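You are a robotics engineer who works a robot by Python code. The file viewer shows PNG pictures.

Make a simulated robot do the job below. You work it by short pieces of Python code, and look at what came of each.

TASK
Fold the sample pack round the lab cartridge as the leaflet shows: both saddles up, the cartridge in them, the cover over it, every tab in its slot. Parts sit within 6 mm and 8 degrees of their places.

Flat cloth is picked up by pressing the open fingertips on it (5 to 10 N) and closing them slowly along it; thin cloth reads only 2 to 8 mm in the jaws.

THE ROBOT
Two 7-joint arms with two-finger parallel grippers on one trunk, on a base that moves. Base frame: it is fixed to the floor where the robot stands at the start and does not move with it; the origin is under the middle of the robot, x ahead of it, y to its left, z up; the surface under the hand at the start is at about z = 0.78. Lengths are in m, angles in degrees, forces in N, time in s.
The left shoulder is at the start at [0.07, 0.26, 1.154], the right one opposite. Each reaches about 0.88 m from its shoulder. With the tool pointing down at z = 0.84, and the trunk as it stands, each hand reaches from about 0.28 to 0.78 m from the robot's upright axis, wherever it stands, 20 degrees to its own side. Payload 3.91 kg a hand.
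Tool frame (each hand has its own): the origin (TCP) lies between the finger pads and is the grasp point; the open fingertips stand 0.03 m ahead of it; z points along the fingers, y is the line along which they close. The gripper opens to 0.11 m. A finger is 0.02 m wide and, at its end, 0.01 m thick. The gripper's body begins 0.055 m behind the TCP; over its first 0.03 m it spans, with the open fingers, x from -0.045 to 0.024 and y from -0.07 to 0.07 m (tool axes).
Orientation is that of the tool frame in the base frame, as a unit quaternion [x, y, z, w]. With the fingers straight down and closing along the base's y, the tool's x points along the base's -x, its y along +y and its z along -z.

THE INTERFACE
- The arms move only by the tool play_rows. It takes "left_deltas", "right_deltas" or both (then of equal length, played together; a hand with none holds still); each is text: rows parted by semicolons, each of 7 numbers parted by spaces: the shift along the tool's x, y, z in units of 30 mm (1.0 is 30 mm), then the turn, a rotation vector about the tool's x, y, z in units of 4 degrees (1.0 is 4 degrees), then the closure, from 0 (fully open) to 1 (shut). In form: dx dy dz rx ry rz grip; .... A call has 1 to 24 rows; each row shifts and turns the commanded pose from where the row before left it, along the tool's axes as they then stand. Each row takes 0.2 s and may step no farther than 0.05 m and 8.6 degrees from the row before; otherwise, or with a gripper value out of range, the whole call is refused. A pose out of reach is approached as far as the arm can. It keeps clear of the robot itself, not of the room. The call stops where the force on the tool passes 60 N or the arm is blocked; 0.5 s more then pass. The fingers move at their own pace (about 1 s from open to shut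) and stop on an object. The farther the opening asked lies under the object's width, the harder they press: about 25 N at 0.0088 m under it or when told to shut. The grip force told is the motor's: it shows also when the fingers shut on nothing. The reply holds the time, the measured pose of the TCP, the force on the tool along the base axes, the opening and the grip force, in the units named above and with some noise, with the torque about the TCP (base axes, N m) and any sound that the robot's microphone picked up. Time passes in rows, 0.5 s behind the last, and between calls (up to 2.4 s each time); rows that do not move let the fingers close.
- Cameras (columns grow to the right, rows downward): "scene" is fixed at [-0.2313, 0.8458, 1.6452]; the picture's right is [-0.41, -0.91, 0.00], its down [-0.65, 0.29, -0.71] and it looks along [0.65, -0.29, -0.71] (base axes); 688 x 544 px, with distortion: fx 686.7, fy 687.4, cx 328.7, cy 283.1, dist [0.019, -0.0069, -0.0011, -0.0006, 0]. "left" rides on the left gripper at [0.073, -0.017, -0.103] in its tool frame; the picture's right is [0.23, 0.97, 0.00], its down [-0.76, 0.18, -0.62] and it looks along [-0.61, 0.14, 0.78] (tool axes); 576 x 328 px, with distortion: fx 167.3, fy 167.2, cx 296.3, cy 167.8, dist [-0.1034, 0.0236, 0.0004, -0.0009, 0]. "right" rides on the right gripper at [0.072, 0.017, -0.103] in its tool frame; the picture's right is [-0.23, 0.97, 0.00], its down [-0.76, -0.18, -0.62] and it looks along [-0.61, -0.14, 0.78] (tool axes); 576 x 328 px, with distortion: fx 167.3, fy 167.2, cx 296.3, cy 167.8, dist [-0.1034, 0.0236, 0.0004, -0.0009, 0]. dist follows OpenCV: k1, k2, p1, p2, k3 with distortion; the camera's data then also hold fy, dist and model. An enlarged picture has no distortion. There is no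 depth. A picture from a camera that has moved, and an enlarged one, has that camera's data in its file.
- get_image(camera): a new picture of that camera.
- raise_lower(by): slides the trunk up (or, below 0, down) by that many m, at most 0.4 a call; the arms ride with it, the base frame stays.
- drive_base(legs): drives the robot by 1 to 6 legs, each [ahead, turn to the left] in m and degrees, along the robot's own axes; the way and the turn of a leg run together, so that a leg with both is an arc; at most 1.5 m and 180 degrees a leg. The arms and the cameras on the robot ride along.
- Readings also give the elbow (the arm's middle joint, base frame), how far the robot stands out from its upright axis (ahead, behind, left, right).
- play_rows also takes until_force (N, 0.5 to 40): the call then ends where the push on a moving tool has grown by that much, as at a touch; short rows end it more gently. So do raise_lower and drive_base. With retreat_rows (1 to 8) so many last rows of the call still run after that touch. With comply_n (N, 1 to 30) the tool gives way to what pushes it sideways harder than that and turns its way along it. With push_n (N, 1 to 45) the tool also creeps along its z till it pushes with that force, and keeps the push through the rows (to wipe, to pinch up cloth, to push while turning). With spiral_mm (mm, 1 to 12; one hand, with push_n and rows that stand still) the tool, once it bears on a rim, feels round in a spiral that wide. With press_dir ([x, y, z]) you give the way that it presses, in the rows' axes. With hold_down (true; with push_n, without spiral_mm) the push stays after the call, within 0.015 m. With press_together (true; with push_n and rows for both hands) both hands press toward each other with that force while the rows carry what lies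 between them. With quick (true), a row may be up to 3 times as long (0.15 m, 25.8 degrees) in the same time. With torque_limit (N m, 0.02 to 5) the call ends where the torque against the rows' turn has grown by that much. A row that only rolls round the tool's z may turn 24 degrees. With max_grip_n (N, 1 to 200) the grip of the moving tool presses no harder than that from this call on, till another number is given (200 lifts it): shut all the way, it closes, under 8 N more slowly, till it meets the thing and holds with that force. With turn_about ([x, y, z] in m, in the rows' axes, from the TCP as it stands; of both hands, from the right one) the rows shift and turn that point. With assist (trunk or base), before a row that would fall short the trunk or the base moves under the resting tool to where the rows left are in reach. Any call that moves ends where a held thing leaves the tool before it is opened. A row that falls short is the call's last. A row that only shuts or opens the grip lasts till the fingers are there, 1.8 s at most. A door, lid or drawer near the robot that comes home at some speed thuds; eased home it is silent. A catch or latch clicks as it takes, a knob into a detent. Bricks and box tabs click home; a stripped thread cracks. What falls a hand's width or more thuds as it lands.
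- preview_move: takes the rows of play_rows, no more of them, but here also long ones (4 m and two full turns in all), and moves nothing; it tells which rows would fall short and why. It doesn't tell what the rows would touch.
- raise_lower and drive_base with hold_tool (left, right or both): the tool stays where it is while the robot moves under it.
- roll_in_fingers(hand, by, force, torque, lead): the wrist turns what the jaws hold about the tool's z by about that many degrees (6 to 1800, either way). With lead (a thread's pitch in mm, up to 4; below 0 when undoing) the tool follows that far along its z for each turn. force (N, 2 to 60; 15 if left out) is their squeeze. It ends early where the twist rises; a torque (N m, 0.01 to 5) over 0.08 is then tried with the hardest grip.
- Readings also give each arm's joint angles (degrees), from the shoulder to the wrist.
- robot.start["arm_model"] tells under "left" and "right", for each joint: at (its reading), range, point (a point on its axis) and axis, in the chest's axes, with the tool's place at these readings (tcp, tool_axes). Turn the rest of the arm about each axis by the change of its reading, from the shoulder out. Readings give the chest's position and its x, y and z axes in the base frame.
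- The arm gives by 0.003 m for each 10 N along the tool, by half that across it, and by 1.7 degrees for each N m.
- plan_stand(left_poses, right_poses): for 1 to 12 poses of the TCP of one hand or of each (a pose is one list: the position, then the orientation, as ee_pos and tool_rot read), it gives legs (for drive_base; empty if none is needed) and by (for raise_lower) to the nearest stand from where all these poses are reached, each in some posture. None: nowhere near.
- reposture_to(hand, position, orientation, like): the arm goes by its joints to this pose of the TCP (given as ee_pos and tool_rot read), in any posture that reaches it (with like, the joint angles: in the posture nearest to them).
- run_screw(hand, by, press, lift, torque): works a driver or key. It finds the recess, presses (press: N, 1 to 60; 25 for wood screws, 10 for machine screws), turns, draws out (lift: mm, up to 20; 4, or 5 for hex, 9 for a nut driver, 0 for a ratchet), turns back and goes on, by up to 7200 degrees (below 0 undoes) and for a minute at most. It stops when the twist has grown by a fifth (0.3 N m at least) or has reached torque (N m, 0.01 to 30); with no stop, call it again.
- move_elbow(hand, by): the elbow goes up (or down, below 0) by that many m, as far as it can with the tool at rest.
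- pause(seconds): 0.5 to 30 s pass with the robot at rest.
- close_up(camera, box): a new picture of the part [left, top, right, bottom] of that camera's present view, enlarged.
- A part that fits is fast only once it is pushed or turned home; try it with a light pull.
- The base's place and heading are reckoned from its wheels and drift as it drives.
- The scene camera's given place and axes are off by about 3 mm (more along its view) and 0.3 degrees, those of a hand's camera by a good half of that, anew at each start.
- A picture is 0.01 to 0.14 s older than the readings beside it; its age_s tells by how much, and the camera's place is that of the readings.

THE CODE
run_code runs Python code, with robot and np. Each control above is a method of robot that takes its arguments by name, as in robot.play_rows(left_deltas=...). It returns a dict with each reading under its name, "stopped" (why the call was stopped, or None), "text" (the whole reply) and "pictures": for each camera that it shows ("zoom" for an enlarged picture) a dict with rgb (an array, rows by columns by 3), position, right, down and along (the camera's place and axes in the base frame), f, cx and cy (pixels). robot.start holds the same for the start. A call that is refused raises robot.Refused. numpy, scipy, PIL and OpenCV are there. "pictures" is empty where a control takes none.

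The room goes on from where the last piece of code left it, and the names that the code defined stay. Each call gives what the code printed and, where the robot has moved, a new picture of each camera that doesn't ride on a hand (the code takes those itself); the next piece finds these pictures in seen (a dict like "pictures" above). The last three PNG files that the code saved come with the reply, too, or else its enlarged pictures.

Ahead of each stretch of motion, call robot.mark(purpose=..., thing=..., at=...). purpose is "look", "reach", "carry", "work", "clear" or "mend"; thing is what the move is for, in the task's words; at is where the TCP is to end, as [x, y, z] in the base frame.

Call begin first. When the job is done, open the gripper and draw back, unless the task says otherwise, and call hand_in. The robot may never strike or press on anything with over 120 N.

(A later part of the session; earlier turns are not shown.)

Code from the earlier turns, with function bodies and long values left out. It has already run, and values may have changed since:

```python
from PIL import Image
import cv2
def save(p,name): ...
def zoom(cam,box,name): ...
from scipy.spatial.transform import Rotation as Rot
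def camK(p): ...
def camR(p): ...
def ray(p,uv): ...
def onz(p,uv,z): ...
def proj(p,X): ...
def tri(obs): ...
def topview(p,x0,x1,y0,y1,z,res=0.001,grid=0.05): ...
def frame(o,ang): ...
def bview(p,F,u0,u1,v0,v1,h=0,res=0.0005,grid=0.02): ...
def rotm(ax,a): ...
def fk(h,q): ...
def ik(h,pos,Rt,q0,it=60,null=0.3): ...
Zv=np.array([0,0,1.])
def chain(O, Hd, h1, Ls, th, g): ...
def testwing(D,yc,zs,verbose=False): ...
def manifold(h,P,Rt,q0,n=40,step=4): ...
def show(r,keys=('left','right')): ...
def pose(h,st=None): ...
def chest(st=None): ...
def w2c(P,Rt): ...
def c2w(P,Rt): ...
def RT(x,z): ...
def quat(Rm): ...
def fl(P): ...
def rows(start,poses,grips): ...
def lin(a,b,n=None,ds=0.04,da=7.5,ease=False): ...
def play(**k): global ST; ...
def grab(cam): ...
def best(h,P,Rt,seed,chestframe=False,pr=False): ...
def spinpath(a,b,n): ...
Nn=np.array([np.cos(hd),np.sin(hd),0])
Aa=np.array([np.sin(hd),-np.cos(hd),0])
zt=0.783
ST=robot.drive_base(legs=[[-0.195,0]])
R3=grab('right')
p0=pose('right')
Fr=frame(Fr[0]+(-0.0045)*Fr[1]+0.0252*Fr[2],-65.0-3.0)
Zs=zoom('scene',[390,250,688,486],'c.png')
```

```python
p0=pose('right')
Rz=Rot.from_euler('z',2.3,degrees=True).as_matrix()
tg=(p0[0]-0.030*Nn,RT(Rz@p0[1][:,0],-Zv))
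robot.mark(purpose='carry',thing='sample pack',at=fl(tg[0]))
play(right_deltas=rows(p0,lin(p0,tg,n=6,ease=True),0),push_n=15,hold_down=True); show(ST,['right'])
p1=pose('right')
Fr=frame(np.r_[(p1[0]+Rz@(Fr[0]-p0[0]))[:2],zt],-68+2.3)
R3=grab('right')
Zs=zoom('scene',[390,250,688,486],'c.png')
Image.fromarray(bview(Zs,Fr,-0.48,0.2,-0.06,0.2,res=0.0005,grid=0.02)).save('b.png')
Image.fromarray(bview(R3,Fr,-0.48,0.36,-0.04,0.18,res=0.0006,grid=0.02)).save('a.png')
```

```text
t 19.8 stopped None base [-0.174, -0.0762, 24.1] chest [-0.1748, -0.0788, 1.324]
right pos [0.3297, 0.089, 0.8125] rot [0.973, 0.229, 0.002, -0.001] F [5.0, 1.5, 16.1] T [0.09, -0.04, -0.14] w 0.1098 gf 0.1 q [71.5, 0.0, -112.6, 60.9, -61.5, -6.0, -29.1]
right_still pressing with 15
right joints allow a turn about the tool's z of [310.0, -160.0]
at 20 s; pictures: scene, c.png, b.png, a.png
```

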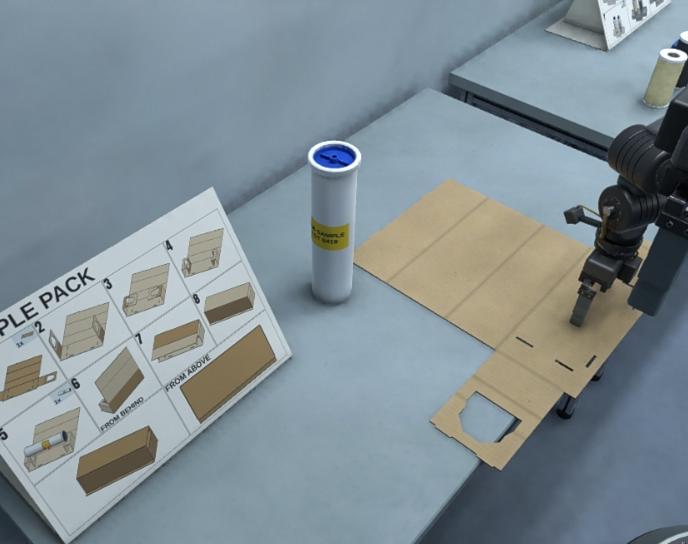

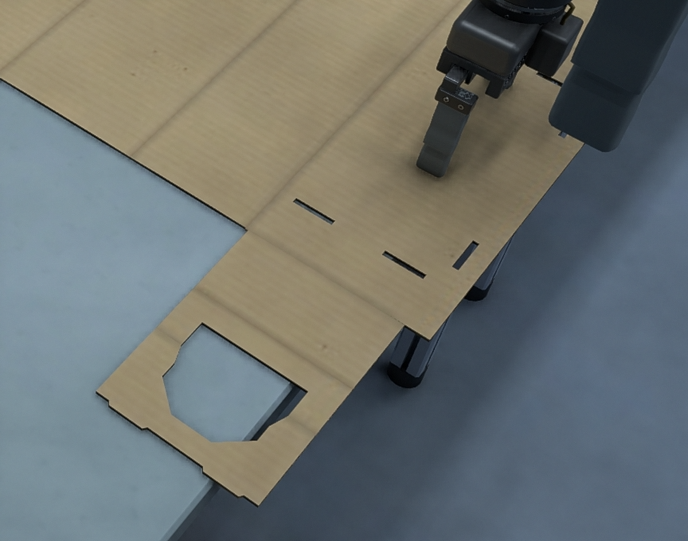

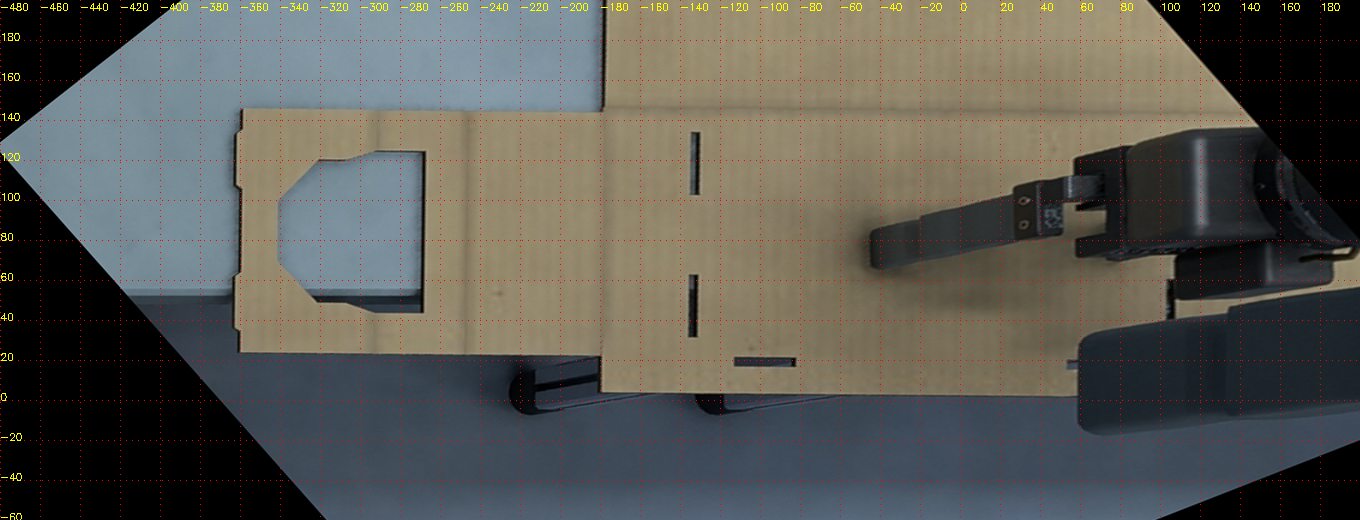

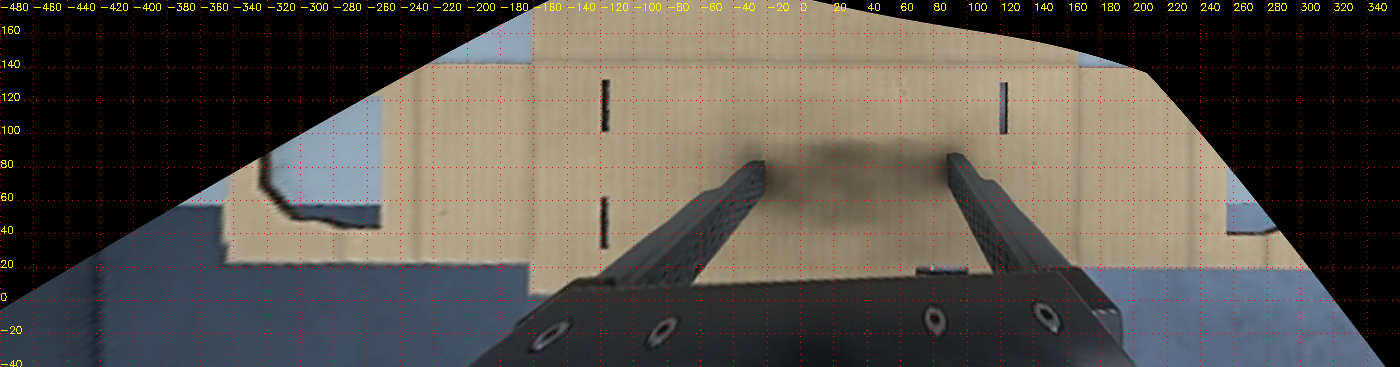

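```python
Fr=frame(Fr[0]+0.001*Fr[1]+0.0017*Fr[2],-65.7-0.45)
WL=(0.0682,0.0453,0.0674); H1=0.1646; zh=0.7815
def wing(F,s,th,g=0.027,vt=0.0123):
    o,U,V=F; h1=o+s*H1*U+vt*V; h1[2]=zh
    return chain(s*U,V,h1,WL,th,g)
Pg,Rg=wing(Fr,-1,(0,0,0)); print(Pg,w2c(Pg,Rg))
Ppre=Pg-0.05*Fr[2]
b=best('left',Ppre,Rg,[-3,15,-36,54,44,30,129],pr=True); print(b)
q0=np.array(ST['left_joint angles'])
for t in np.linspace(0,1,11):
    p,Rm,pts,_=fk('left',q0+(b[2]-q0)*t); print(round(t,1),p,Rm[:,2].round(2),pts[3])
q=b[2]
for t in range(0,91,10):
    q,ep,er,mg,pts=ik('left',*w2c(*wing(Fr,-1,(t,t,t))),q,it=40); print(t,q.round(0),round(ep,4),round(er,1),round(mg),pts[3])
```

```text
[0.1369 0.3716 0.7815] (array([ 0.4687,  0.2831, -0.5427]), array([[-0.0065, -0.0006,  1.    ],
       [-1.    ,  0.0003, -0.0065],
       [-0.0003, -1.    , -0.0006]]))
    -22 [  23.  -16.  133.   53. -106.  -40.   33.] [ 0.2   0.17 -0.35]
    -15 [ 20. -19. 120.  57. -99. -28.  35.] [ 0.18  0.16 -0.35]
    -9 [ 15. -21. 106.  61. -93. -18.  38.] [ 0.15  0.15 -0.35]
    -1 [  9. -22.  92.  64. -85.  -8.  41.] [ 0.13  0.15 -0.36]
    1 [  4. -22.  79.  68. -77.   1.  46.] [ 0.1   0.15 -0.36]
    2 [ -2. -21.  65.  71. -68.   9.  52.] [ 0.07  0.15 -0.36]
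    5 [ -7. -18.  52.  74. -58.  16.  58.] [ 0.04  0.16 -0.37]
    8 [-12. -15.  40.  76. -46.  21.  65.] [ 0.02  0.18 -0.37]
    13 [-16. -10.  28.  78. -34.  25.  72.] [-0.    0.21 -0.37]
    17 [-18.  -6.  17.  80. -21.  27.  80.] [-0.02  0.23 -0.37]
    23 [-19.  -0.   6.  81.  -7.  29.  88.] [-0.03  0.26 -0.37]
    28 [-19.   5.  -5.  81.   7.  29.  97.] [-0.03  0.29 -0.37]
    34 [-18.  11. -16.  80.  20.  27. 105.] [-0.02  0.32 -0.36]
    37 [-17.  14. -24.  79.  30.  26. 111.] [-0.01  0.34 -0.36]
    42 [-13.  19. -36.  77.  42.  22. 118.] [ 0.01  0.37 -0.36]
    30 [ -9.  23. -48.  75.  54.  18. 125.] [ 0.04  0.38 -0.36]
    19 [ -4.  25. -61.  72.  65.  12. 132.] [ 0.06  0.4  -0.35]
    10 [  2.  27. -75.  69.  74.   4. 137.] [ 0.09  0.41 -0.35]
    2 [  8.  28. -88.  65.  82.  -4. 142.] [ 0.12  0.41 -0.35]
    -6 [  14.   27. -103.   62.   90.  -13.  146.] [ 0.15  0.4  -0.34]
    -12 [  19.   25. -117.   58.   96.  -24.  149.] [ 0.17  0.4  -0.34]
    -19 [  23.   22. -130.   54.  103.  -35.  152.] [ 0.19  0.38 -0.34]
    -25 [  26.   19. -144.   50.  109.  -46.  153.] [ 0.21  0.37 -0.34]
    -31 [  27.   15. -157.   45.  115.  -59.  153.] [ 0.21  0.35 -0.34]
    -38 [  27.   12. -169.   38.  122.  -71.  152.] [ 0.21  0.33 -0.34]
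(6, np.float64(41.584976054173175), array([-13.2414,  18.9147, -35.7459,  77.0942,  42.415 ,  22.3579, 118.1875]), array([ 0.011 ,  0.3657, -0.3598]))
0.0 [0.3819 0.4162 0.0082] [ 0. -0. -1.] [0.1372 0.4946 0.2909]
0.1 [ 0.4152  0.429  -0.0317] [ 0.11 -0.28 -0.95] [0.1329 0.5535 0.2326]
0.2 [ 0.4461  0.4428 -0.0731] [ 0.23 -0.51 -0.83] [0.1255 0.5984 0.163 ]
0.3 [ 0.4723  0.4574 -0.1194] [ 0.37 -0.66 -0.65] [0.115  0.6271 0.0857]
0.4 [ 0.4916  0.4704 -0.1731] [ 0.52 -0.72 -0.45] [0.102  0.6383 0.0043]
0.5 [ 0.502   0.4775 -0.2353] [ 0.66 -0.7  -0.27] [ 0.0869  0.6313 -0.0772]
0.6 [ 0.5024  0.4732 -0.3044] [ 0.78 -0.61 -0.12] [ 0.0706  0.6066 -0.1549]
0.7 [ 0.4927  0.4531 -0.3762] [ 0.88 -0.48 -0.02] [ 0.0539  0.5653 -0.225 ]
0.8 [ 0.4741  0.4143 -0.4444] [ 0.95 -0.32  0.03] [ 0.0378  0.5095 -0.2843]
0.9 [ 0.4485  0.3569 -0.5021] [ 0.99 -0.16  0.03] [ 0.0232  0.4419 -0.3299]
1.0 [ 0.4187  0.2834 -0.5427] [ 1.   -0.01 -0.  ] [ 0.011   0.3657 -0.3598]
0 [-10.  13. -22.  74.  26.  24. 110.] 0.0 0.0 36 [ 0.031   0.332  -0.3707]
10 [-11.  18. -31.  85.  34.  15.  82.] 0.0 0.0 41 [ 0.0269  0.3645 -0.3624]
20 [-10.  21. -38.  93.  41.   7.  49.] 0.0 0.0 43 [ 0.0319  0.3802 -0.3581]
30 [ -9.  20. -41.  98.  44.   3.  15.] 0.0 0.0 40 [ 0.0357  0.3717 -0.3612]
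40 [ -8.  17. -44. 100.  45.   1. -20.] 0.0 0.0 39 [ 0.0385  0.3481 -0.3679]
50 [ -7.  12. -46.  98.  46.   2. -53.] 0.0 0.0 35 [ 0.0428  0.3204 -0.3738]
60 [ -6.   9. -48.  93.  49.   4. -83.] 0.0 0.0 32 [ 0.0507  0.2972 -0.3773]
70 [  -3.    7.  -53.   86.   53.    6. -110.] 0.0 0.0 30 [ 0.0658  0.2837 -0.3788]
80 [   1.    7.  -60.   79.   60.    5. -133.] 0.0 0.0 24 [ 0.0892  0.2793 -0.3786]
90 [   6.    7.  -71.   70.   69.    1. -154.] 0.0 0.0 15 [ 0.1179  0.2792 -0.376 ]
at 20 s; pictures: none, as the robot has not moved
```

```python
Pup=Pg-0.075*Fr[2]+np.array([0,0,0.13])
b=best('left',Pup,Rg,[-13,19,-36,77,42,22,118]); print(b)
robot.mark(purpose='reach',thing='left saddle',at=fl(Pg))
try:
    ST=robot.reposture_to(hand='left',position=fl(Pup),orientation=quat(Rg),like=[float(v) for v in b[2]]); show(ST)
    L1=grab('left'); save(L1,'a.png')
except robot.Refused as e: print(e)
```

```text
(3, np.float64(32.63455457324622), array([-18.8972,  32.7952, -44.0048, 111.3654,  51.2945,   2.9445, 106.9577]), array([-0.0158,  0.447 , -0.319 ]))
it found no way there; nothing moved
at 20 s; pictures: scene
```

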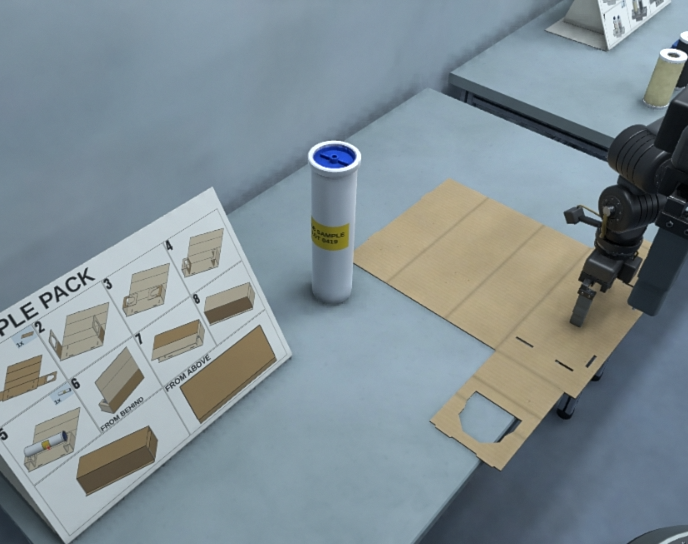

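```python
p0=pose('left')
pth=spinpath(p0,(Pup,Rg),18)
p2=pth[2::3]+[(Pg-0.05*Fr[2],Rg),(Pg,Rg)]+[wing(Fr,-1,(t,t,t)) for t in range(10,91,10)]
print(robot.preview_move(left_deltas=rows(p0,p2,0))['text'])
q=np.array(ST['left_joint angles'])
for P,Rt in p2:
    q,ep,er,mg,pts=ik('left',*w2c(P,Rt),q,it=30); print(q.round(0),round(ep,4),round(mg),pts[3])
```

```text
left hand would fall short: row 3, 4, 5, 6, 7 (row 3: joint 4, 7 at its end (1 is at the shoulder); short by 0.07 m and 15.0 degrees; another posture of the arm reaches the last pose; with assist the robot looks for a place from which the rows are in reach)
[ -2. 125.  19. 130. -58.  32. 163.] 0.0 9 [0.1061 0.5649 0.2234]
[  3. 123.  -7. 142. -31.   4. 172.] 0.0 0 [0.0898 0.5784 0.2059]
[-13. 113. -23. 144.   1. -28. 156.] 0.0357 0 [0.1286 0.6139 0.1244]
[-15.  75. -38. 143.  25. -36. 117.] 0.0 1 [ 0.0646  0.6213 -0.1165]
[-19.  50. -44. 129.  43. -17. 101.] 0.0 15 [ 0.0083  0.5383 -0.2507]
[-21.  30. -39. 112.  46.   4. 106.] 0.0 32 [-0.0307  0.4347 -0.3217]
[-16.  16. -28.  78.  34.  25. 113.] 0.0 39 [-0.0028  0.35   -0.3615]
[-11.  12. -21.  75.  25.  25. 109.] 0.0 35 [ 0.0295  0.3294 -0.371 ]
[-11.  18. -30.  85.  33.  15.  81.] 0.0 41 [ 0.025   0.362  -0.3629]
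[-10.  21. -37.  93.  40.   7.  49.] 0.0 44 [ 0.0308  0.379  -0.3583]
[ -9.  20. -42.  98.  44.   2.  15.] 0.0 40 [ 0.0369  0.3729 -0.3609]
[ -8.  17. -45. 100.  46.   1. -20.] 0.0 38 [ 0.0412  0.3505 -0.3675]
[ -7.  13. -47.  98.  47.   2. -53.] 0.0 36 [ 0.0454  0.3228 -0.3736]
[ -6.   9. -49.  93.  49.   4. -83.] 0.0 32 [ 0.0526  0.2988 -0.3772]
[  -3.    7.  -53.   86.   53.    6. -110.] 0.0 30 [ 0.0664  0.2841 -0.3788]
[   1.    7.  -60.   79.   60.    5. -133.] 0.0 24 [ 0.0889  0.2792 -0.3786]
[   6.    7.  -70.   70.   69.    2. -154.] 0.0 15 [ 0.1176  0.2791 -0.3761]
at 20 s; pictures: scene
```

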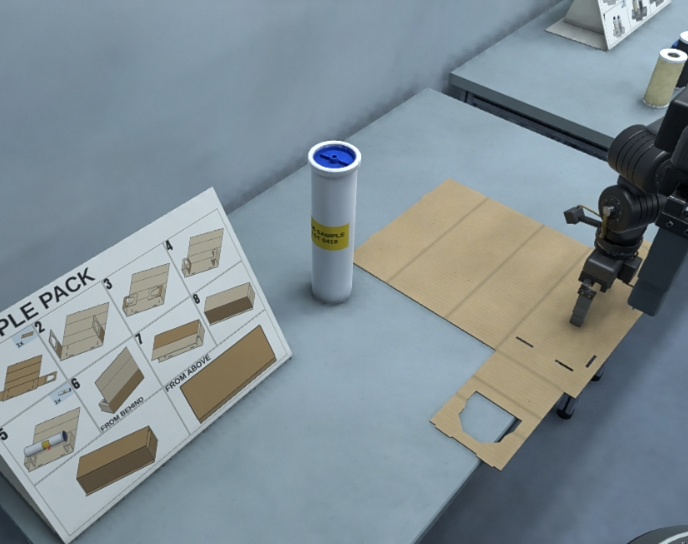

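```python
def jpath(h,q0,q1,n,ease=True):
    out=[]
    for t in np.arange(1,n+1)/n:
        s=0.6*t+0.4*(3*t*t-2*t**3) if ease else t
        p,Rm,_,_=fk(h,np.array(q0)+(np.array(q1)-np.array(q0))*s); out.append(c2w(p,Rm))
    return out
def steps(p0,pth):
    a=[p0]+list(pth)
    return max(np.linalg.norm(a[i+1][0]-a[i][0]) for i in range(len(pth))),max(np.degrees(Rot.from_matrix(a[i][1].T@a[i+1][1]).magnitude()) for i in range(len(pth)))
Pup=Pg-0.065*Fr[2]+np.array([0,0,0.10])
b=best('left',Pup,Rg,[-13,19,-36,77,42,22,118]); print(b)
pth=jpath('left',ST['left_joint angles'],b[2],20)
Ppre=Pg-0.05*Fr[2]
pth+=lin(pth[-1],(Ppre,Rg),n=4)
print(steps(p0,pth))
for P,Rt in pth[::2]: print(w2c(P,Rt)[0],P[2].round(3))
p2=pth[1::2]+[(Pg,Rg)]+[wing(Fr,-1,(t,t,t)) for t in range(10,91,10)]
print(robot.preview_move(left_deltas=rows(p0,p2,0))['text'])
```

```text
(2, np.float64(39.631472011532736), array([-19.8517,  27.6197, -37.1146, 104.3685,  43.9677,   7.4957, 108.556 ]), array([-0.0237,  0.419 , -0.3318]))
(np.float64(0.027872903833041755), np.float64(8.4719905825762))
[ 0.3904  0.4196 -0.0087] 1.315
[ 0.4099  0.4241 -0.0501] 1.274
[ 0.4306  0.4235 -0.0985] 1.226
[ 0.4496  0.4178 -0.1503] 1.174
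[ 0.4638  0.4083 -0.2031] 1.121
[ 0.4704  0.3957 -0.2563] 1.068
[ 0.4672  0.3789 -0.3088] 1.015
[ 0.4546  0.3562 -0.358 ] 0.966
[ 0.4352  0.328  -0.3999] 0.924
[ 0.4137  0.2977 -0.4313] 0.893
[ 0.4075  0.2835 -0.4677] 0.856
[ 0.415   0.2834 -0.5177] 0.806
every row is in reach
at 20 s; pictures: scene
```

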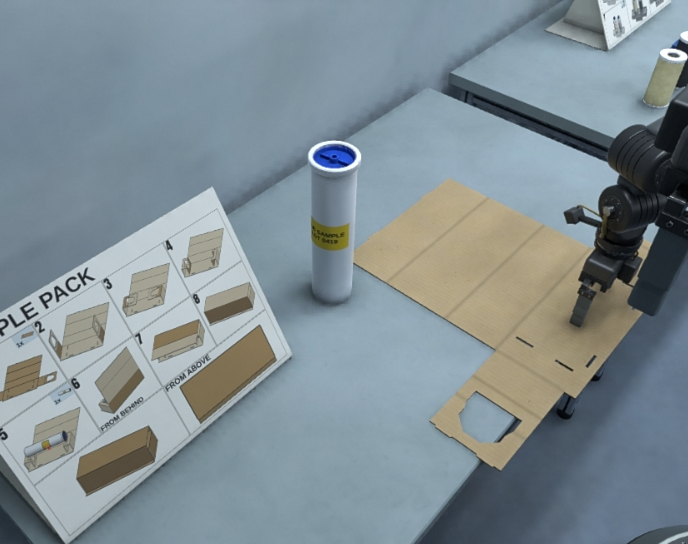

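```python
robot.mark(purpose='reach',thing='left saddle',at=fl(Pg))
play(left_deltas=rows(p0,pth,np.minimum(0.73,np.arange(1,25)*0.05))); show(ST)
L1=grab('left'); save(L1,'a.png'); R3=grab('right'); save(R3,'b.png')
print(Ppre,quat(Rg))
```

```text
t 23.2 stopped None base [-0.174, -0.0762, 24.1] chest [-0.174, -0.0792, 1.3231]
left pos [0.0934, 0.4735, 1.0671] rot [-0.257, 0.739, -0.432, 0.449] F [0.2, 0.4, -0.3] T [-0.01, -0.02, -0.03] w 0.0445 gf 0.1 q [-65.5, 108.2, 2.9, 109.5, 45.5, 20.1, 137.0]
right pos [0.3304, 0.0873, 0.813] rot [0.973, 0.23, 0.001, 0.0] F [3.0, 1.1, 13.3] T [-0.04, -0.07, -0.03] w 0.1098 gf 0.0 q [71.6, 0.1, -112.5, 61.4, -61.7, -6.0, -28.9]
left hand out of reach, approached as far as the arm can row 12 (row 12: joint 1 at its end (1 is at the shoulder); short by 0.027 m and 8.0 degrees)
right_still pressing with 15
left joints allow a turn about the tool's z of [310.0, -30.0]
[0.0911 0.3514 0.7815] [0.5925250196254891, -0.3858938987828309, 0.3858938987828309, -0.5925250196254891]
at 23 s; pictures: scene, a.png, b.png
```

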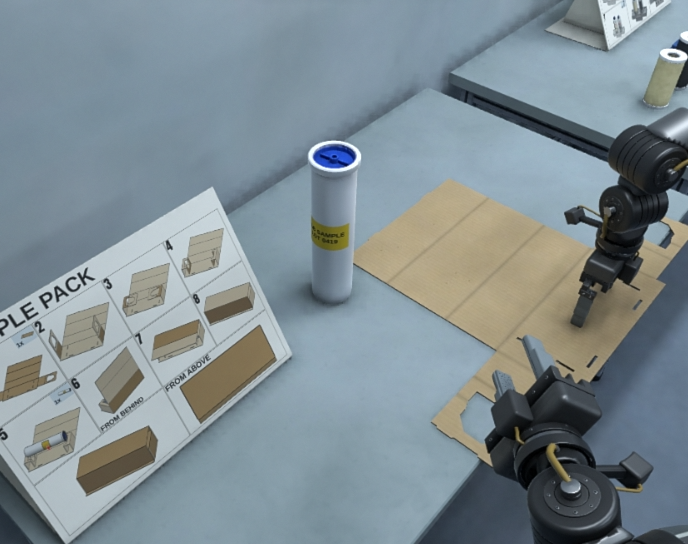

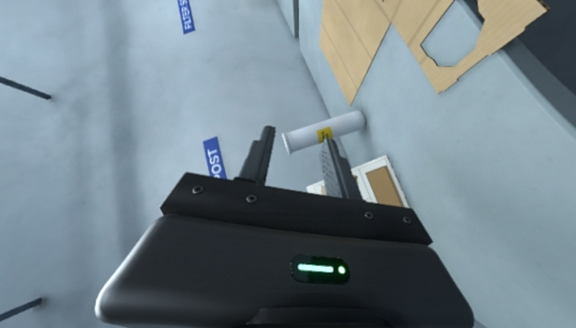

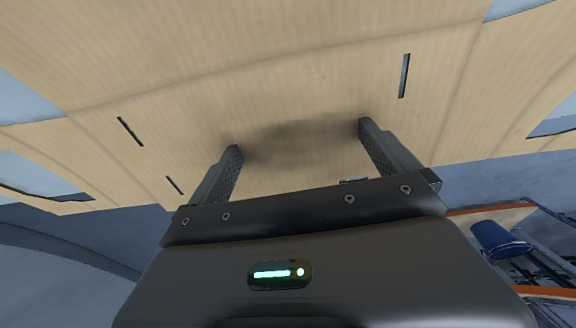

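```python
print(ST['left_elbow'])
q0=np.array(ST['left_joint angles'])
for t in np.linspace(0,1,7):
    p,Rm,pts,_=fk('left',q0+(b[2]-q0)*t); print(round(t,1),p,Rm[:,2].round(2),pts[3])
Pc,Rc=w2c(*pose('left'))
for a in manifold('left',Pc,Rc,q0,n=50,step=5)[::4]: print(a[0],round(a[1]),a[2].round(0),a[3].round(2))
p0=pose('left')
p2=lin(p0,(Pup,Rg),n=5)+[(Ppre,Rg),(Pg,Rg)]+[wing(Fr,-1,(t,t,t)) for t in range(10,91,10)]
print(robot.preview_move(left_deltas=rows(p0,p2,0))['text'])
```

```text
[-0.2514, 0.5646, 1.3443]
0.0 [ 0.4696  0.395  -0.2546] [ 0.64 -0.73 -0.23] [0.1916 0.619  0.0217]
0.2 [ 0.443   0.4662 -0.2679] [ 0.81 -0.56 -0.17] [ 0.1112  0.6373 -0.0103]
0.3 [ 0.4085  0.5045 -0.2998] [ 0.92 -0.38 -0.12] [ 0.0413  0.6333 -0.0632]
0.5 [ 0.3797  0.5043 -0.3457] [ 0.97 -0.22 -0.07] [-0.0105  0.6073 -0.1307]
0.7 [ 0.3673  0.4645 -0.3948] [ 0.99 -0.1  -0.04] [-0.0391  0.5608 -0.2044]
0.8 [ 0.3761  0.3883 -0.4322] [ 1.   -0.02 -0.03] [-0.0428  0.4968 -0.2745]
1.0 [ 0.4038  0.2835 -0.4427] [ 1.   -0.01 -0.  ] [-0.0237  0.419  -0.3318]
-49 -130 [-196.  111.  181.  110.  -19.   23.  119.] [ 0.06  0.61 -0.14]
-45 -128 [-194.  103.  169.  111.   -6.   24.  123.] [ 0.08  0.63 -0.1 ]
-41 -120 [-186.   99.  154.  111.    3.   24.  125.] [ 0.09  0.63 -0.07]
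-37 -109 [-175.   96.  139.  111.    8.   24.  127.] [ 0.1   0.63 -0.06]
-33 -96 [-162.   95.  124.  111.   11.   24.  128.] [ 0.1   0.63 -0.05]
-29 -83 [-149.   95.  110.  111.   13.   24.  128.] [ 0.11  0.63 -0.05]
-25 -69 [-135.   94.   95.  111.   15.   24.  129.] [ 0.11  0.63 -0.04]
-21 -56 [-122.   94.   80.  111.   17.   24.  129.] [ 0.12  0.63 -0.04]
-17 -43 [-109.   95.   65.  110.   19.   23.  130.] [ 0.12  0.63 -0.03]
-13 -29 [-95.  96.  50. 110.  22.  23. 131.] [ 0.13  0.63 -0.03]
-9 -17 [-83.  97.  35. 110.  25.  23. 132.] [ 0.14  0.63 -0.02]
-5 -6 [-72. 100.  20. 110.  32.  22. 133.] [ 0.15  0.63 -0.  ]
-1 -1 [-67. 106.   7. 109.  43.  21. 136.] [0.18 0.62 0.02]
2 -1 [-67. 113.  -2. 109.  53.  19. 139.] [0.21 0.61 0.03]
6 -3 [-69. 121. -11. 107.  67.  15. 143.] [0.26 0.59 0.04]
10 -8 [-74. 130. -19. 105.  82.  11. 145.] [0.3  0.56 0.04]
14 -13 [-79. 138. -27. 103.  96.   5. 147.] [0.34 0.52 0.03]
18 -26 [-85. 145. -35. 101. 110.  -2. 148.] [0.37 0.49 0.  ]
22 -39 [-92. 152. -44.  99. 123.  -8. 147.] [ 0.39  0.46 -0.03]
26 -53 [-99. 157. -53.  96. 137. -15. 144.] [ 0.4   0.43 -0.07]
30 -66 [-106.  162.  -62.   94.  150.  -21.  140.] [ 0.4   0.41 -0.11]
34 -80 [-114.  164.  -71.   92.  164.  -25.  133.] [ 0.39  0.39 -0.15]
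38 -94 [-121.  166.  -79.   92.  178.  -26.  125.] [ 0.37  0.38 -0.19]
42 -109 [-129.  167.  -88.   92.  193.  -25.  117.] [ 0.35  0.37 -0.23]
46 -123 [-137.  167.  -97.   94.  207.  -22.  111.] [ 0.32  0.37 -0.26]
left hand would fall short: row 1, 2, 3, 4, 5, 6, 7, 8, 9, 10, 11, 12, 13, 14, 15, 16 (row 1: joint 1 at its end (1 is at the shoulder); short by 0.045 m and 12.0 degrees; another posture of the arm reaches the last pose; with assist the robot looks for a place from which the rows are in reach)
at 23 s; pictures: scene
```

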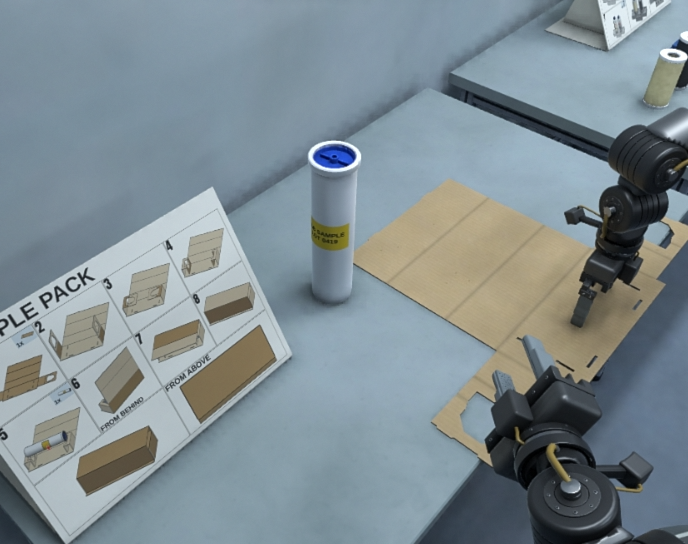

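```python
robot.mark(purpose='reach',thing='left saddle',at=fl(Pg))
try:
    ST=robot.reposture_to(hand='left',position=fl(Pup),orientation=quat(Rg),like=[float(v) for v in b[2]]); show(ST)
    L1=grab('left'); save(L1,'a.png')
except robot.Refused as e: print(e)
```

```text
t 26.4 stopped None base [-0.174, -0.0762, 24.1] chest [-0.1747, -0.0774, 1.3247]
left pos [0.0768, 0.344, 0.8815] rot [-0.592, 0.386, -0.383, 0.595] F [0.4, -0.1, -0.5] T [0.01, 0.02, 0.01] w 0.0445 gf 0.1 q [-20.0, 27.4, -37.0, 104.4, 44.1, 7.6, 108.0]
right pos [0.3303, 0.0873, 0.8129] rot [0.973, 0.231, 0.001, -0.001] F [3.7, 0.6, 14.8] T [0.0, -0.06, -0.06] w 0.1098 gf 0.0 q [71.4, 0.0, -112.6, 61.0, -61.5, -6.0, -29.2]
right_still pressing with 15
at 26 s; pictures: scene, a.png
```

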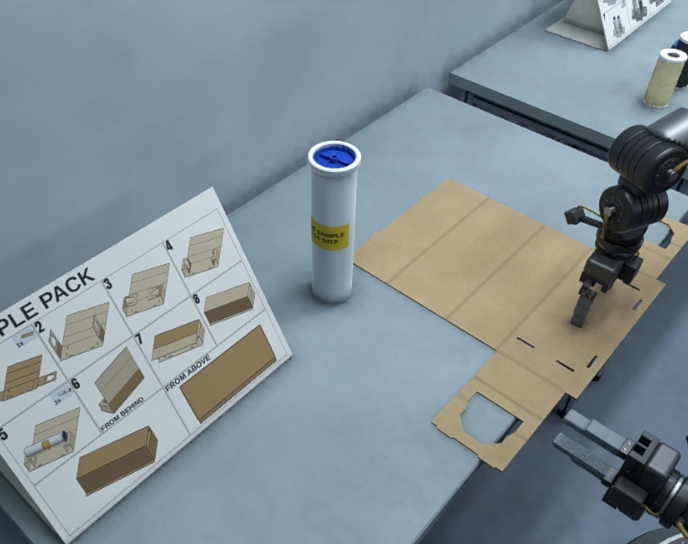

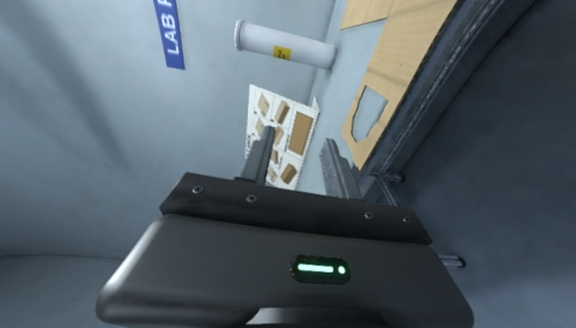

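```python
def W3(F,u,v,h=0):
    return F[0]+np.outer(np.atleast_1d(u),F[1])+np.outer(np.atleast_1d(v),F[2])+np.outer(np.atleast_1d(h)*np.ones(np.size(u)),Zv)
def model(F,thL=(0,0,0),thR=(0,0,0),thC=(0,0,0),side=1):
    # polylines on the inside (side=1) or outside (-1) faces
    out=[]; o=F[0].copy(); o[2]=zt; F=(o,F[1],F[2])
    def rect(u0,u1,v0,v1): return W3(F,[u0,u1,u1,u0,u0],[v0,v0,v1,v1,v0])
    out.append(rect(-H1,H1,0,0.1422))
    for s in (-1,1):
        out+= [rect(s*0.1176,s*0.1222,0.0276,0.0592),rect(s*0.1176,s*0.1222,0.0987,0.1303),rect(s*0.0692,s*0.0995,0.0138,0.0183)]
    def panel(P,d,nrm,T,pts):
        pts=np.array(pts); return P+np.outer(pts[:,0],d)+np.outer(pts[:,1],T)+side*0.0015*nrm
    def dn(O,a): a=np.radians(a); return np.cos(a)*O+np.sin(a)*Zv,-np.sin(a)*O+np.cos(a)*Zv
    a,b_=0.0183,0.1397
    for s,th in ((-1,thL),(1,thR)):
        P=o+s*H1*F[1]-0.0015*Zv; c=np.cumsum(th); l=WL
        shapes=[[[(0,a),(l[0],a),(l[0],b_),(0,b_)]],
         [[(0,a),(l[1],a),(l[1],0.039),(0.0208,0.039),(0.0208,0.119),(l[1],0.119),(l[1],b_),(0,b_)]],
         [[(0,a),(l[2],a),(l[2],0.0286),(l[2]+.003,0.0306),(l[2]+.003,0.0563),(l[2],0.0583),(l[2],0.0997),(l[2]+.003,0.1017),(l[2]+.003,0.1274),(l[2],0.1294),(l[2],b_),(0,b_)],
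          [(0,0.039),(0.0158,0.0435),(0.0292,0.0435),(0.0494,0.0637),(0.0494,0.0943),(0.0292,0.1145),(0.0158,0.1145),(0,0.119)]]]
        for i in range(3):
            d,n_=dn(s*F[1],c[i]); out+=[panel(P,d,n_,F[2],sh) for sh in shapes[i]]; P=P+l[i]*d
    P=o+0.1425*F[2]-0.0015*Zv; c=np.cumsum(thC)
    for i in range(3):
        d,n_=dn(F[2],c[i]); out.append(panel(P,d,n_,F[1],[(0,-H1),(CLn[i],-H1),(CLn[i],H1),(0,H1)])); P=P+CLn[i]*d
    return out
CLn=(0.0985,0.127,0.097)
def overlay(p,lines,name,sc=2,col=(255,0,0)):
    im=cv2.resize(p['rgb'],None,fx=sc,fy=sc,interpolation=cv2.INTER_CUBIC).copy()
    for l in lines:
        for i in range(len(l)-1):
            n=max(2,int(np.linalg.norm(l[i+1]-l[i])/0.002)+1)
            X=np.linspace(l[i],l[i+1],n); c=(X-p['position'])@camR(p).T
            ok=(c[:,2]>0.01)&(np.hypot(c[:,0],c[:,1])<2.4*c[:,2])
            for x,y in (proj(p,X[ok])+0.5)*sc-0.5 if ok.any() else []:
                if 0<=x<im.shape[1] and 0<=y<im.shape[0]: cv2.circle(im,(int(round(x)),int(round(y))),1 if sc>1 else 0,col,-1)
    Image.fromarray(im).save(name)
ZL1=zoom('left',[300,0,500,175],'a.png'); overlay(ZL1,model(Fr),'a.png')
ZR1=zoom('right',[0,70,260,230],'b.png'); overlay(ZR1,model(Fr),'b.png')
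```

```text
at 26 s; pictures: a.png, b.png
```

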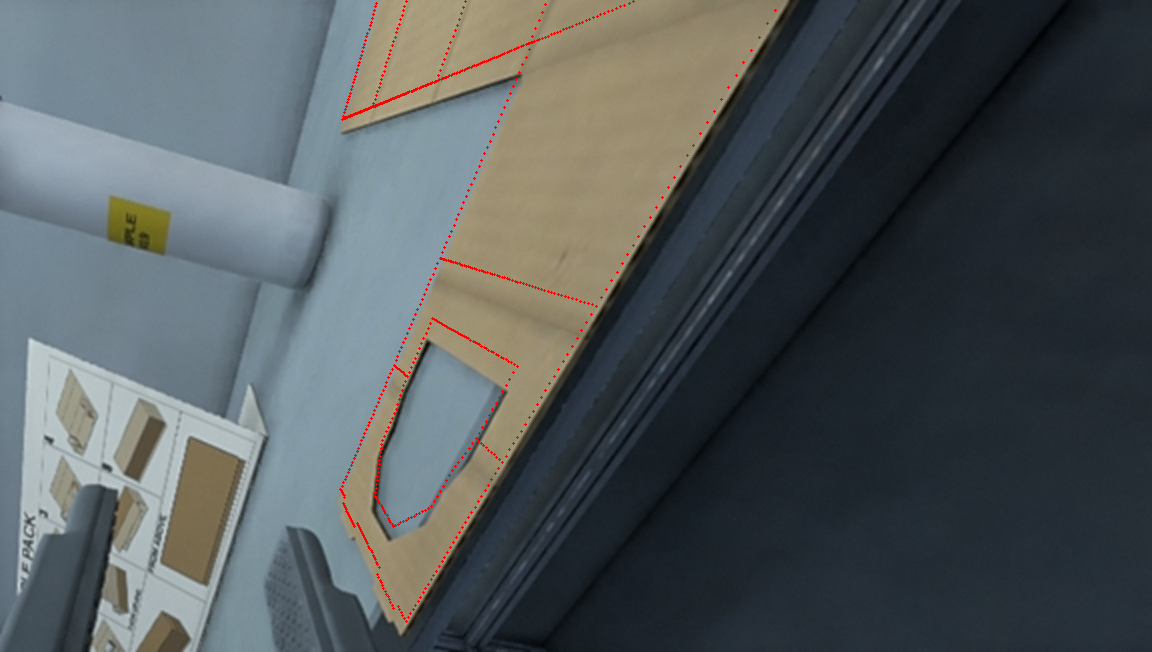

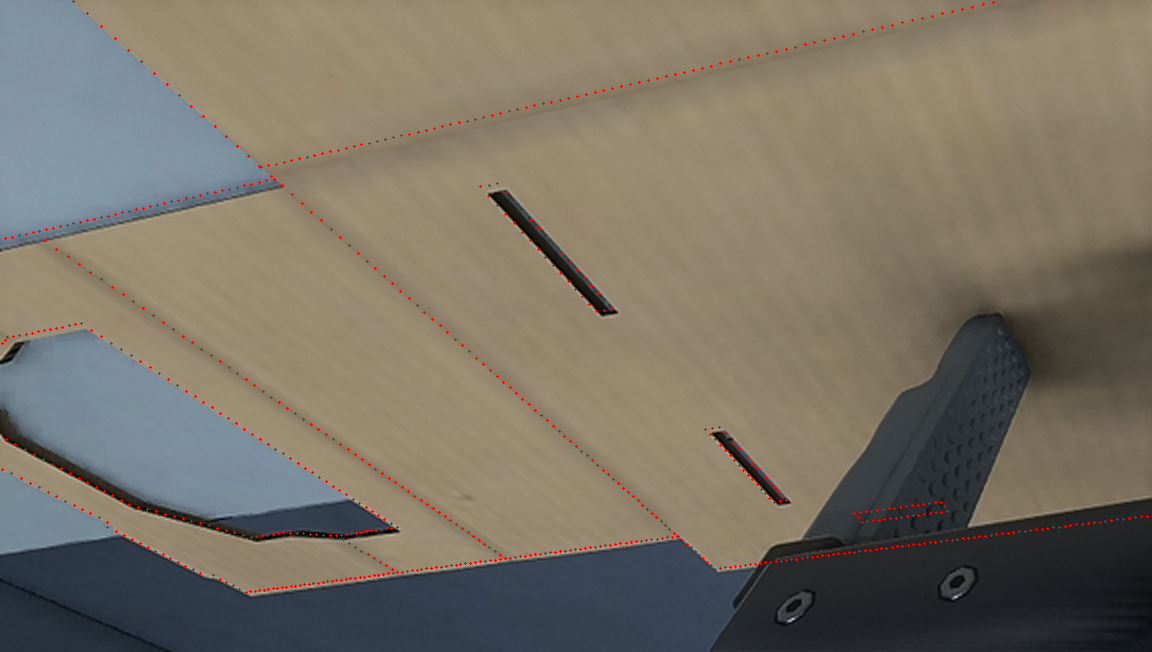

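```python
from scipy.optimize import least_squares
def fitF(F,obs,freez=True):
    # obs: (pic,(u,v,h),(px,py))
    ang=np.degrees(np.arctan2(F[1][1],F[1][0]))
    def mk(x): return frame(F[0]+x[0]*F[1]+x[1]*F[2]+x[3]*Zv*freez,ang+x[2])
    def res(x):
        G=mk(x); return np.r_[np.concatenate([proj(p,W3(G,*m))[0]-np.array(uv) for p,m,uv in obs]),x[3]*1e-3]
    s=least_squares(res,np.zeros(4),x_scale=[.001,.001,.1,.001]); print('du,dv,dang,dz',s.x.round(4),'res',s.fun[:-1].round(1))
    return mk(s.x)
h2=lambda x,y:((x+0.5)/2-0.5,(y+0.5)/2-0.5)
obs=[(ZL1,(-H1,0.1397,0),h2(520,75)),(ZL1,(-0.2536,0.119,0),h2(428,341)),(ZL1,(-0.2536,0.039,0),h2(505,391)),(ZL1,(-0.3455,0.0183,0),h2(401,632)),(ZL1,(-H1,0.465,0),h2(342,130)),(ZL1,(-0.3275,0.0943,0),h2(374,510))]
Fl=fitF(Fr,obs); Fl2=fitF(Fr,obs,False)
overlay(ZL1,model(Fl2),'a.png')
Image.fromarray(bview(ZL1,Fl2,-0.37,-0.14,-0.0,0.16,res=0.00025,grid=0.01)).save('b.png')
```

```text
du,dv,dang,dz [-0.0088  0.0026 -0.2411 -0.0033] res [ 1.3  0.7 -0.3 -1.2  0.3  0.3 -0.4  0.3 -0.2  0.5 -1.1 -0.7]
du,dv,dang,dz [-0.0076 -0.0006  0.0805  0.    ] res [ 0.3 -2.3 -1.7 -1.7 -0.2 -0.3 -1.7  2.6 -1.9  0.8 -2.6  0.4]
at 26 s; pictures: a.png, b.png
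```

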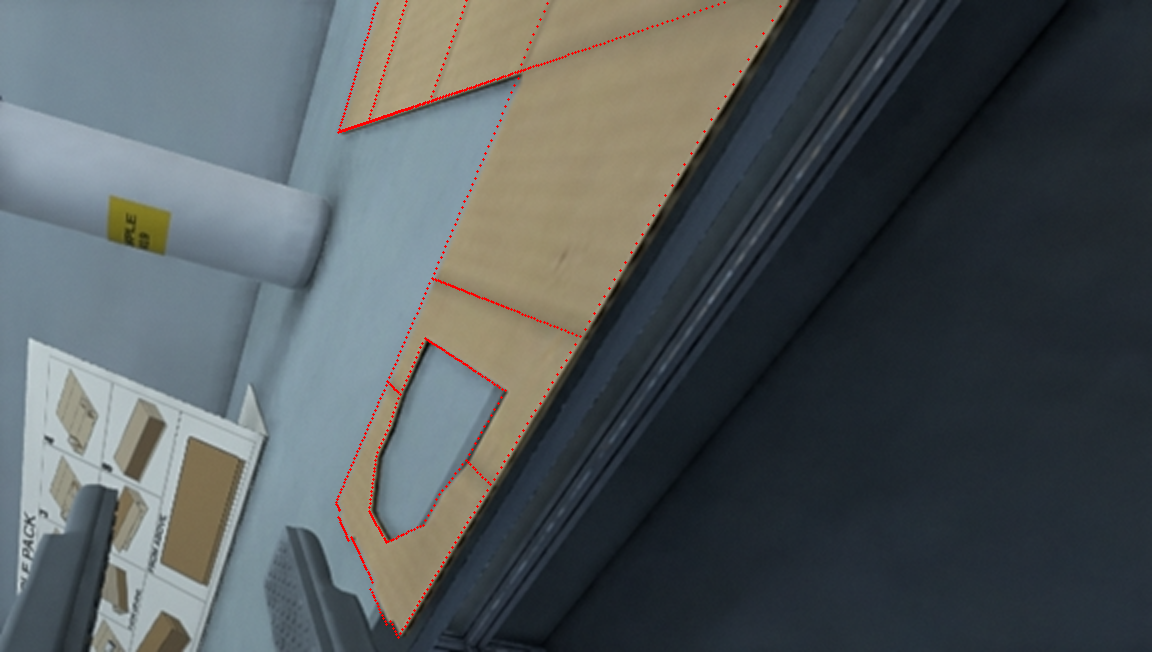

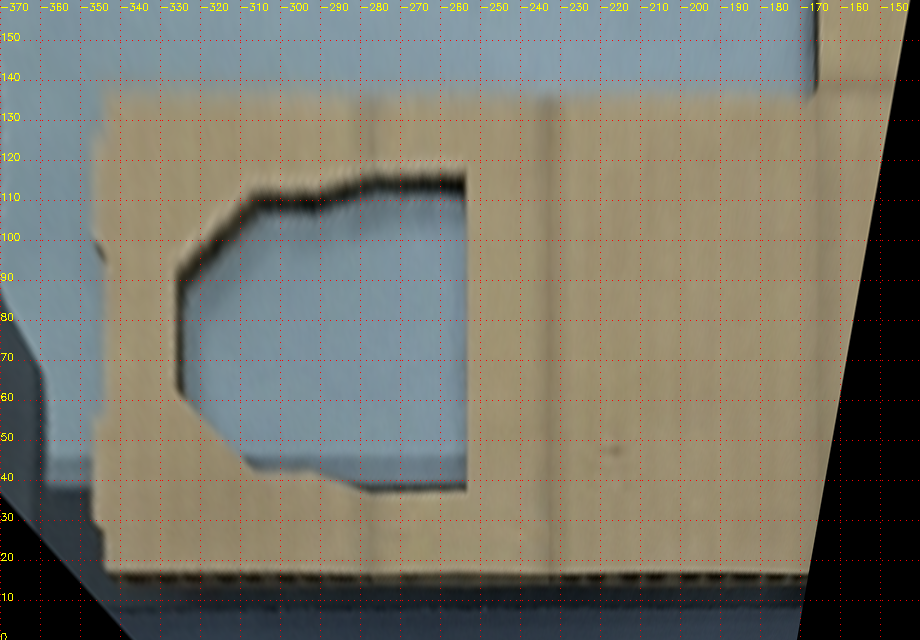

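```python
def wing(F,s,th,g=0.027,vt=0.0123):
    o,U,V=F; h1=o+s*H1*U+vt*V-0.0015*Zv
    return chain(s*U,V,h1,WL,th,g)
Pg,Rg=wing(Fl,-1,(0,0,0)); Ppre=Pg-0.039*Fl[2]
robot.mark(purpose='reach',thing='left saddle',at=fl(Pg))
p0=pose('left')
mid=(Pg-0.05*Fl[2]+0.02*Zv,Rg)
play(left_deltas=rows(p0,lin(p0,mid,n=3)+lin(mid,(Ppre,Rg),n=2),0.73)); show(ST,['left']); print(Ppre)
def fingers(h,st=None):
    st=st or ST; P,Rm=pose(h,st); w=st[h+'_width']/2; out=[]
    for s in (-1,1):
        out.append(P+np.array([[0.01,s*w,-0.02],[0.01,s*w,0.03],[-0.01,s*w,0.03],[-0.01,s*w,-0.02]])@Rm.T)
        out.append(P+np.array([[0.01,s*w,0.03],[0.01,s*(w+.01),0.03],[-0.01,s*(w+.01),0.03],[-0.01,s*w,0.03]])@Rm.T)
    return out
ZL2=zoom('left',[220,20,400,200],'a.png'); overlay(ZL2,model(Fl)+fingers('left'),'a.png')
ZL3=zoom('left',[250,110,350,170],'b.png'); overlay(ZL3,model(Fl)+fingers('left'),'b.png')
```

```text
t 28.1 stopped None base [-0.174, -0.0762, 24.1] chest [-0.1748, -0.0773, 1.3246]
left pos [0.1016, 0.3655, 0.7794] rot [0.595, -0.385, 0.389, -0.589] F [0.2, 0.2, 0.6] T [0.04, -0.02, -0.05] w 0.0296 gf 0.1 q [-11.2, 19.3, -35.4, 74.7, 41.3, 22.5, 120.2]
right_still pressing with 15
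left joints allow a turn about the tool's z of [320.0, -100.0]
[0.1011 0.3656 0.7782]
at 28 s; pictures: scene, a.png, b.png
```

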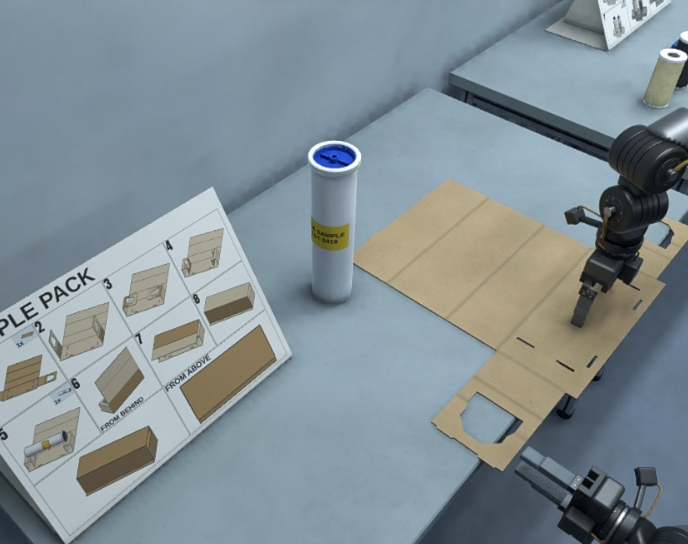

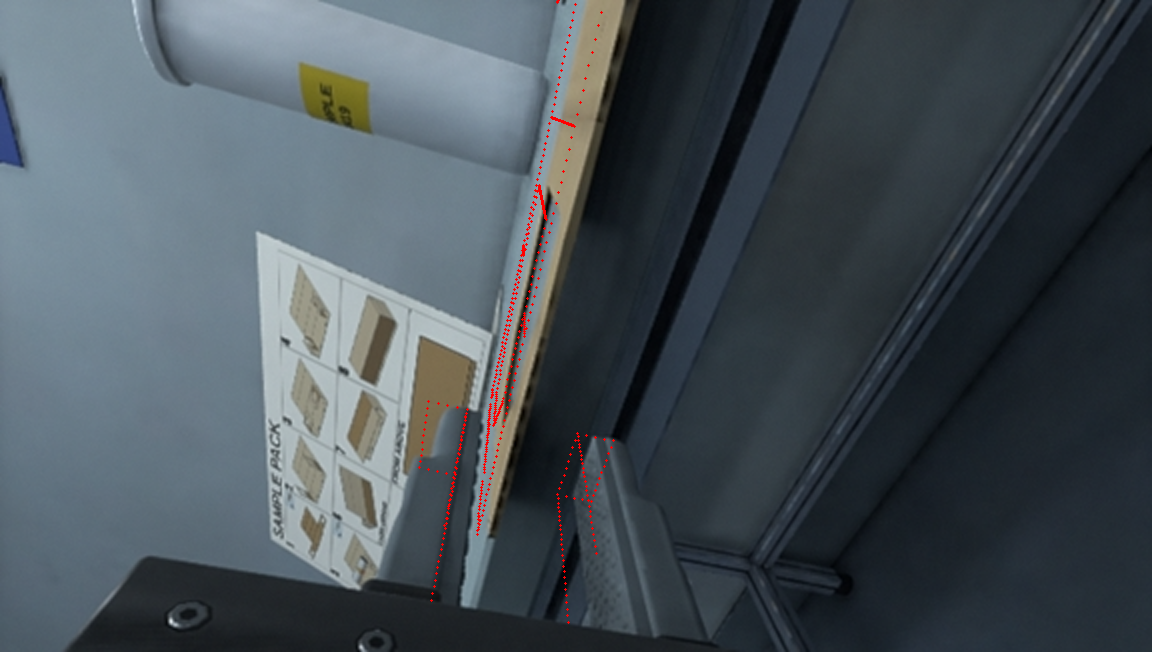

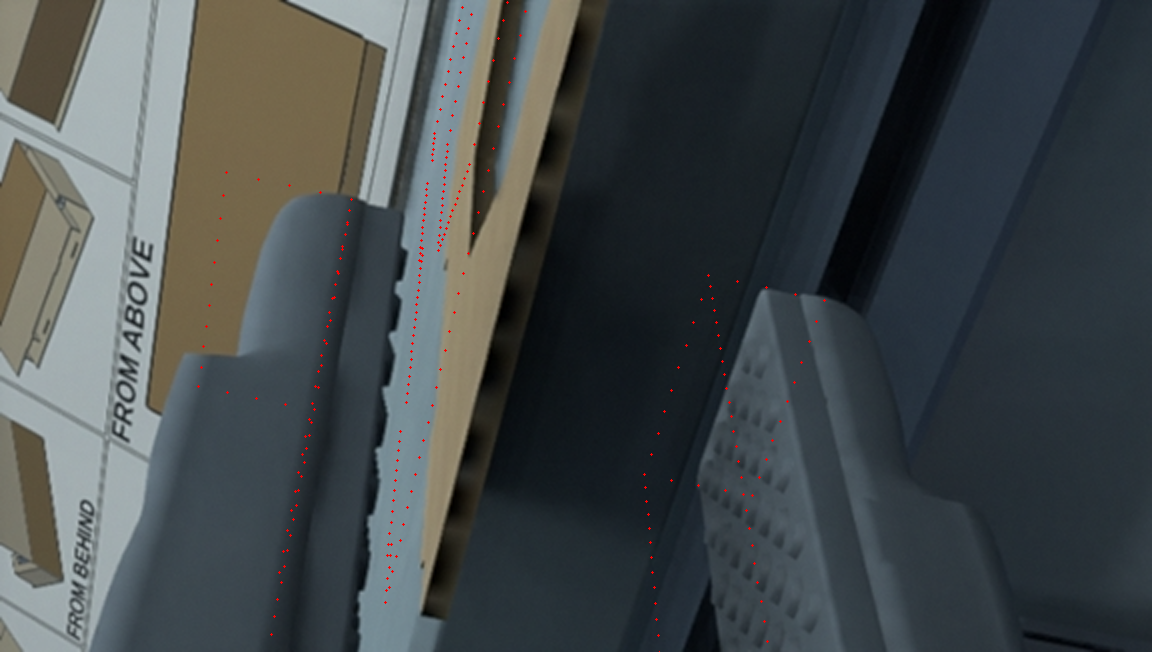

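```python
CAL={'left':np.zeros(6),'right':np.zeros(6)}
NOM={'left':np.array([0.073,-0.017,-0.103]),'right':np.array([0.072,0.017,-0.103])}
def corr(p,Rtool,x):
    q=dict(p); q['position']=np.array(p['position'])+Rtool@x[:3]
    Rw=Rot.from_rotvec(Rtool@x[3:]).as_matrix()
    for k in ('right','down','along'): q[k]=Rw@np.array(p[k])
    return q
P2,Rt2=pose('left'); Rt1=Rot.from_quat([-0.592,0.386,-0.383,0.595]).as_matrix()
w=0.0296/2
# place the tool from the picture's own camera data
def toolfrom(p,h,Rtool): return np.array(p['position'])-Rtool@NOM[h]
print(toolfrom(ZL3,'left',Rt2),P2)
obsA=[(ZL1,Rt1,m,uv) for _,m,uv in obs]+[(ZL3,Rt2,(-0.3455,0.0183,0),h2(422,613)),(ZL2,Rt2,(-0.2328,0.0183,0),h2(596,120))]
obsT=[((0.0089,-w,0.03),h2(403,210)),((0.0089,w,0.03),h2(764,290)),((-0.0089,w,0.03),h2(698,468))]
ang=np.degrees(np.arctan2(Fr[1][1],Fr[1][0]))
def mk(x): return frame(Fr[0]+x[6]*Fr[1]+x[7]*Fr[2]+x[9]*Zv,ang+x[8])
def res(x):
    G=mk(x); r=[]
    for p,Rt,m,uv in obsA: r+=list((proj(corr(p,Rt,x[:6]),W3(G,*m))[0]-uv)/(p['f']*0.002))
    for m,uv in obsT: r+=list((proj(corr(ZL3,Rt2,x[:6]),P2+Rt2@np.array(m))[0]-uv)/(ZL3['f']*0.002))
    return np.r_[r,x[:3]/0.002,x[3:6]/np.radians(0.2)]
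s=least_squares(res,np.zeros(10),x_scale=[.001]*3+[.003]*3+[.001,.001,.1,.001]); print(s.x,s.fun.round(1))
CAL['left']=s.x[:6]; Fl=mk(s.x)
overlay(corr(ZL2,Rt2,CAL['left']),model(Fl)+fingers('left'),'a.png')
overlay(corr(ZL3,Rt2,CAL['left']),model(Fl)+fingers('left'),'b.png')
```

```text
[0.1021 0.366  0.7764] [0.1016 0.3655 0.7794]
[-0.0021 -0.0052  0.0011 -0.0046  0.0036 -0.0045 -0.0088  0.0029 -0.1844  0.0006] [ 3.3  0.4 -0.1 -2.8  2.9 -0.8  0.5  0.6 -2.2  2.2 -1.8 -1.3 -1.  -1.9 -1.9  2.5  0.4  0.5 -0.9 -0.4  0.2 -0.1 -1.  -2.6  0.6 -1.3  1.  -1.3]
at 28 s; pictures: a.png, b.png
```

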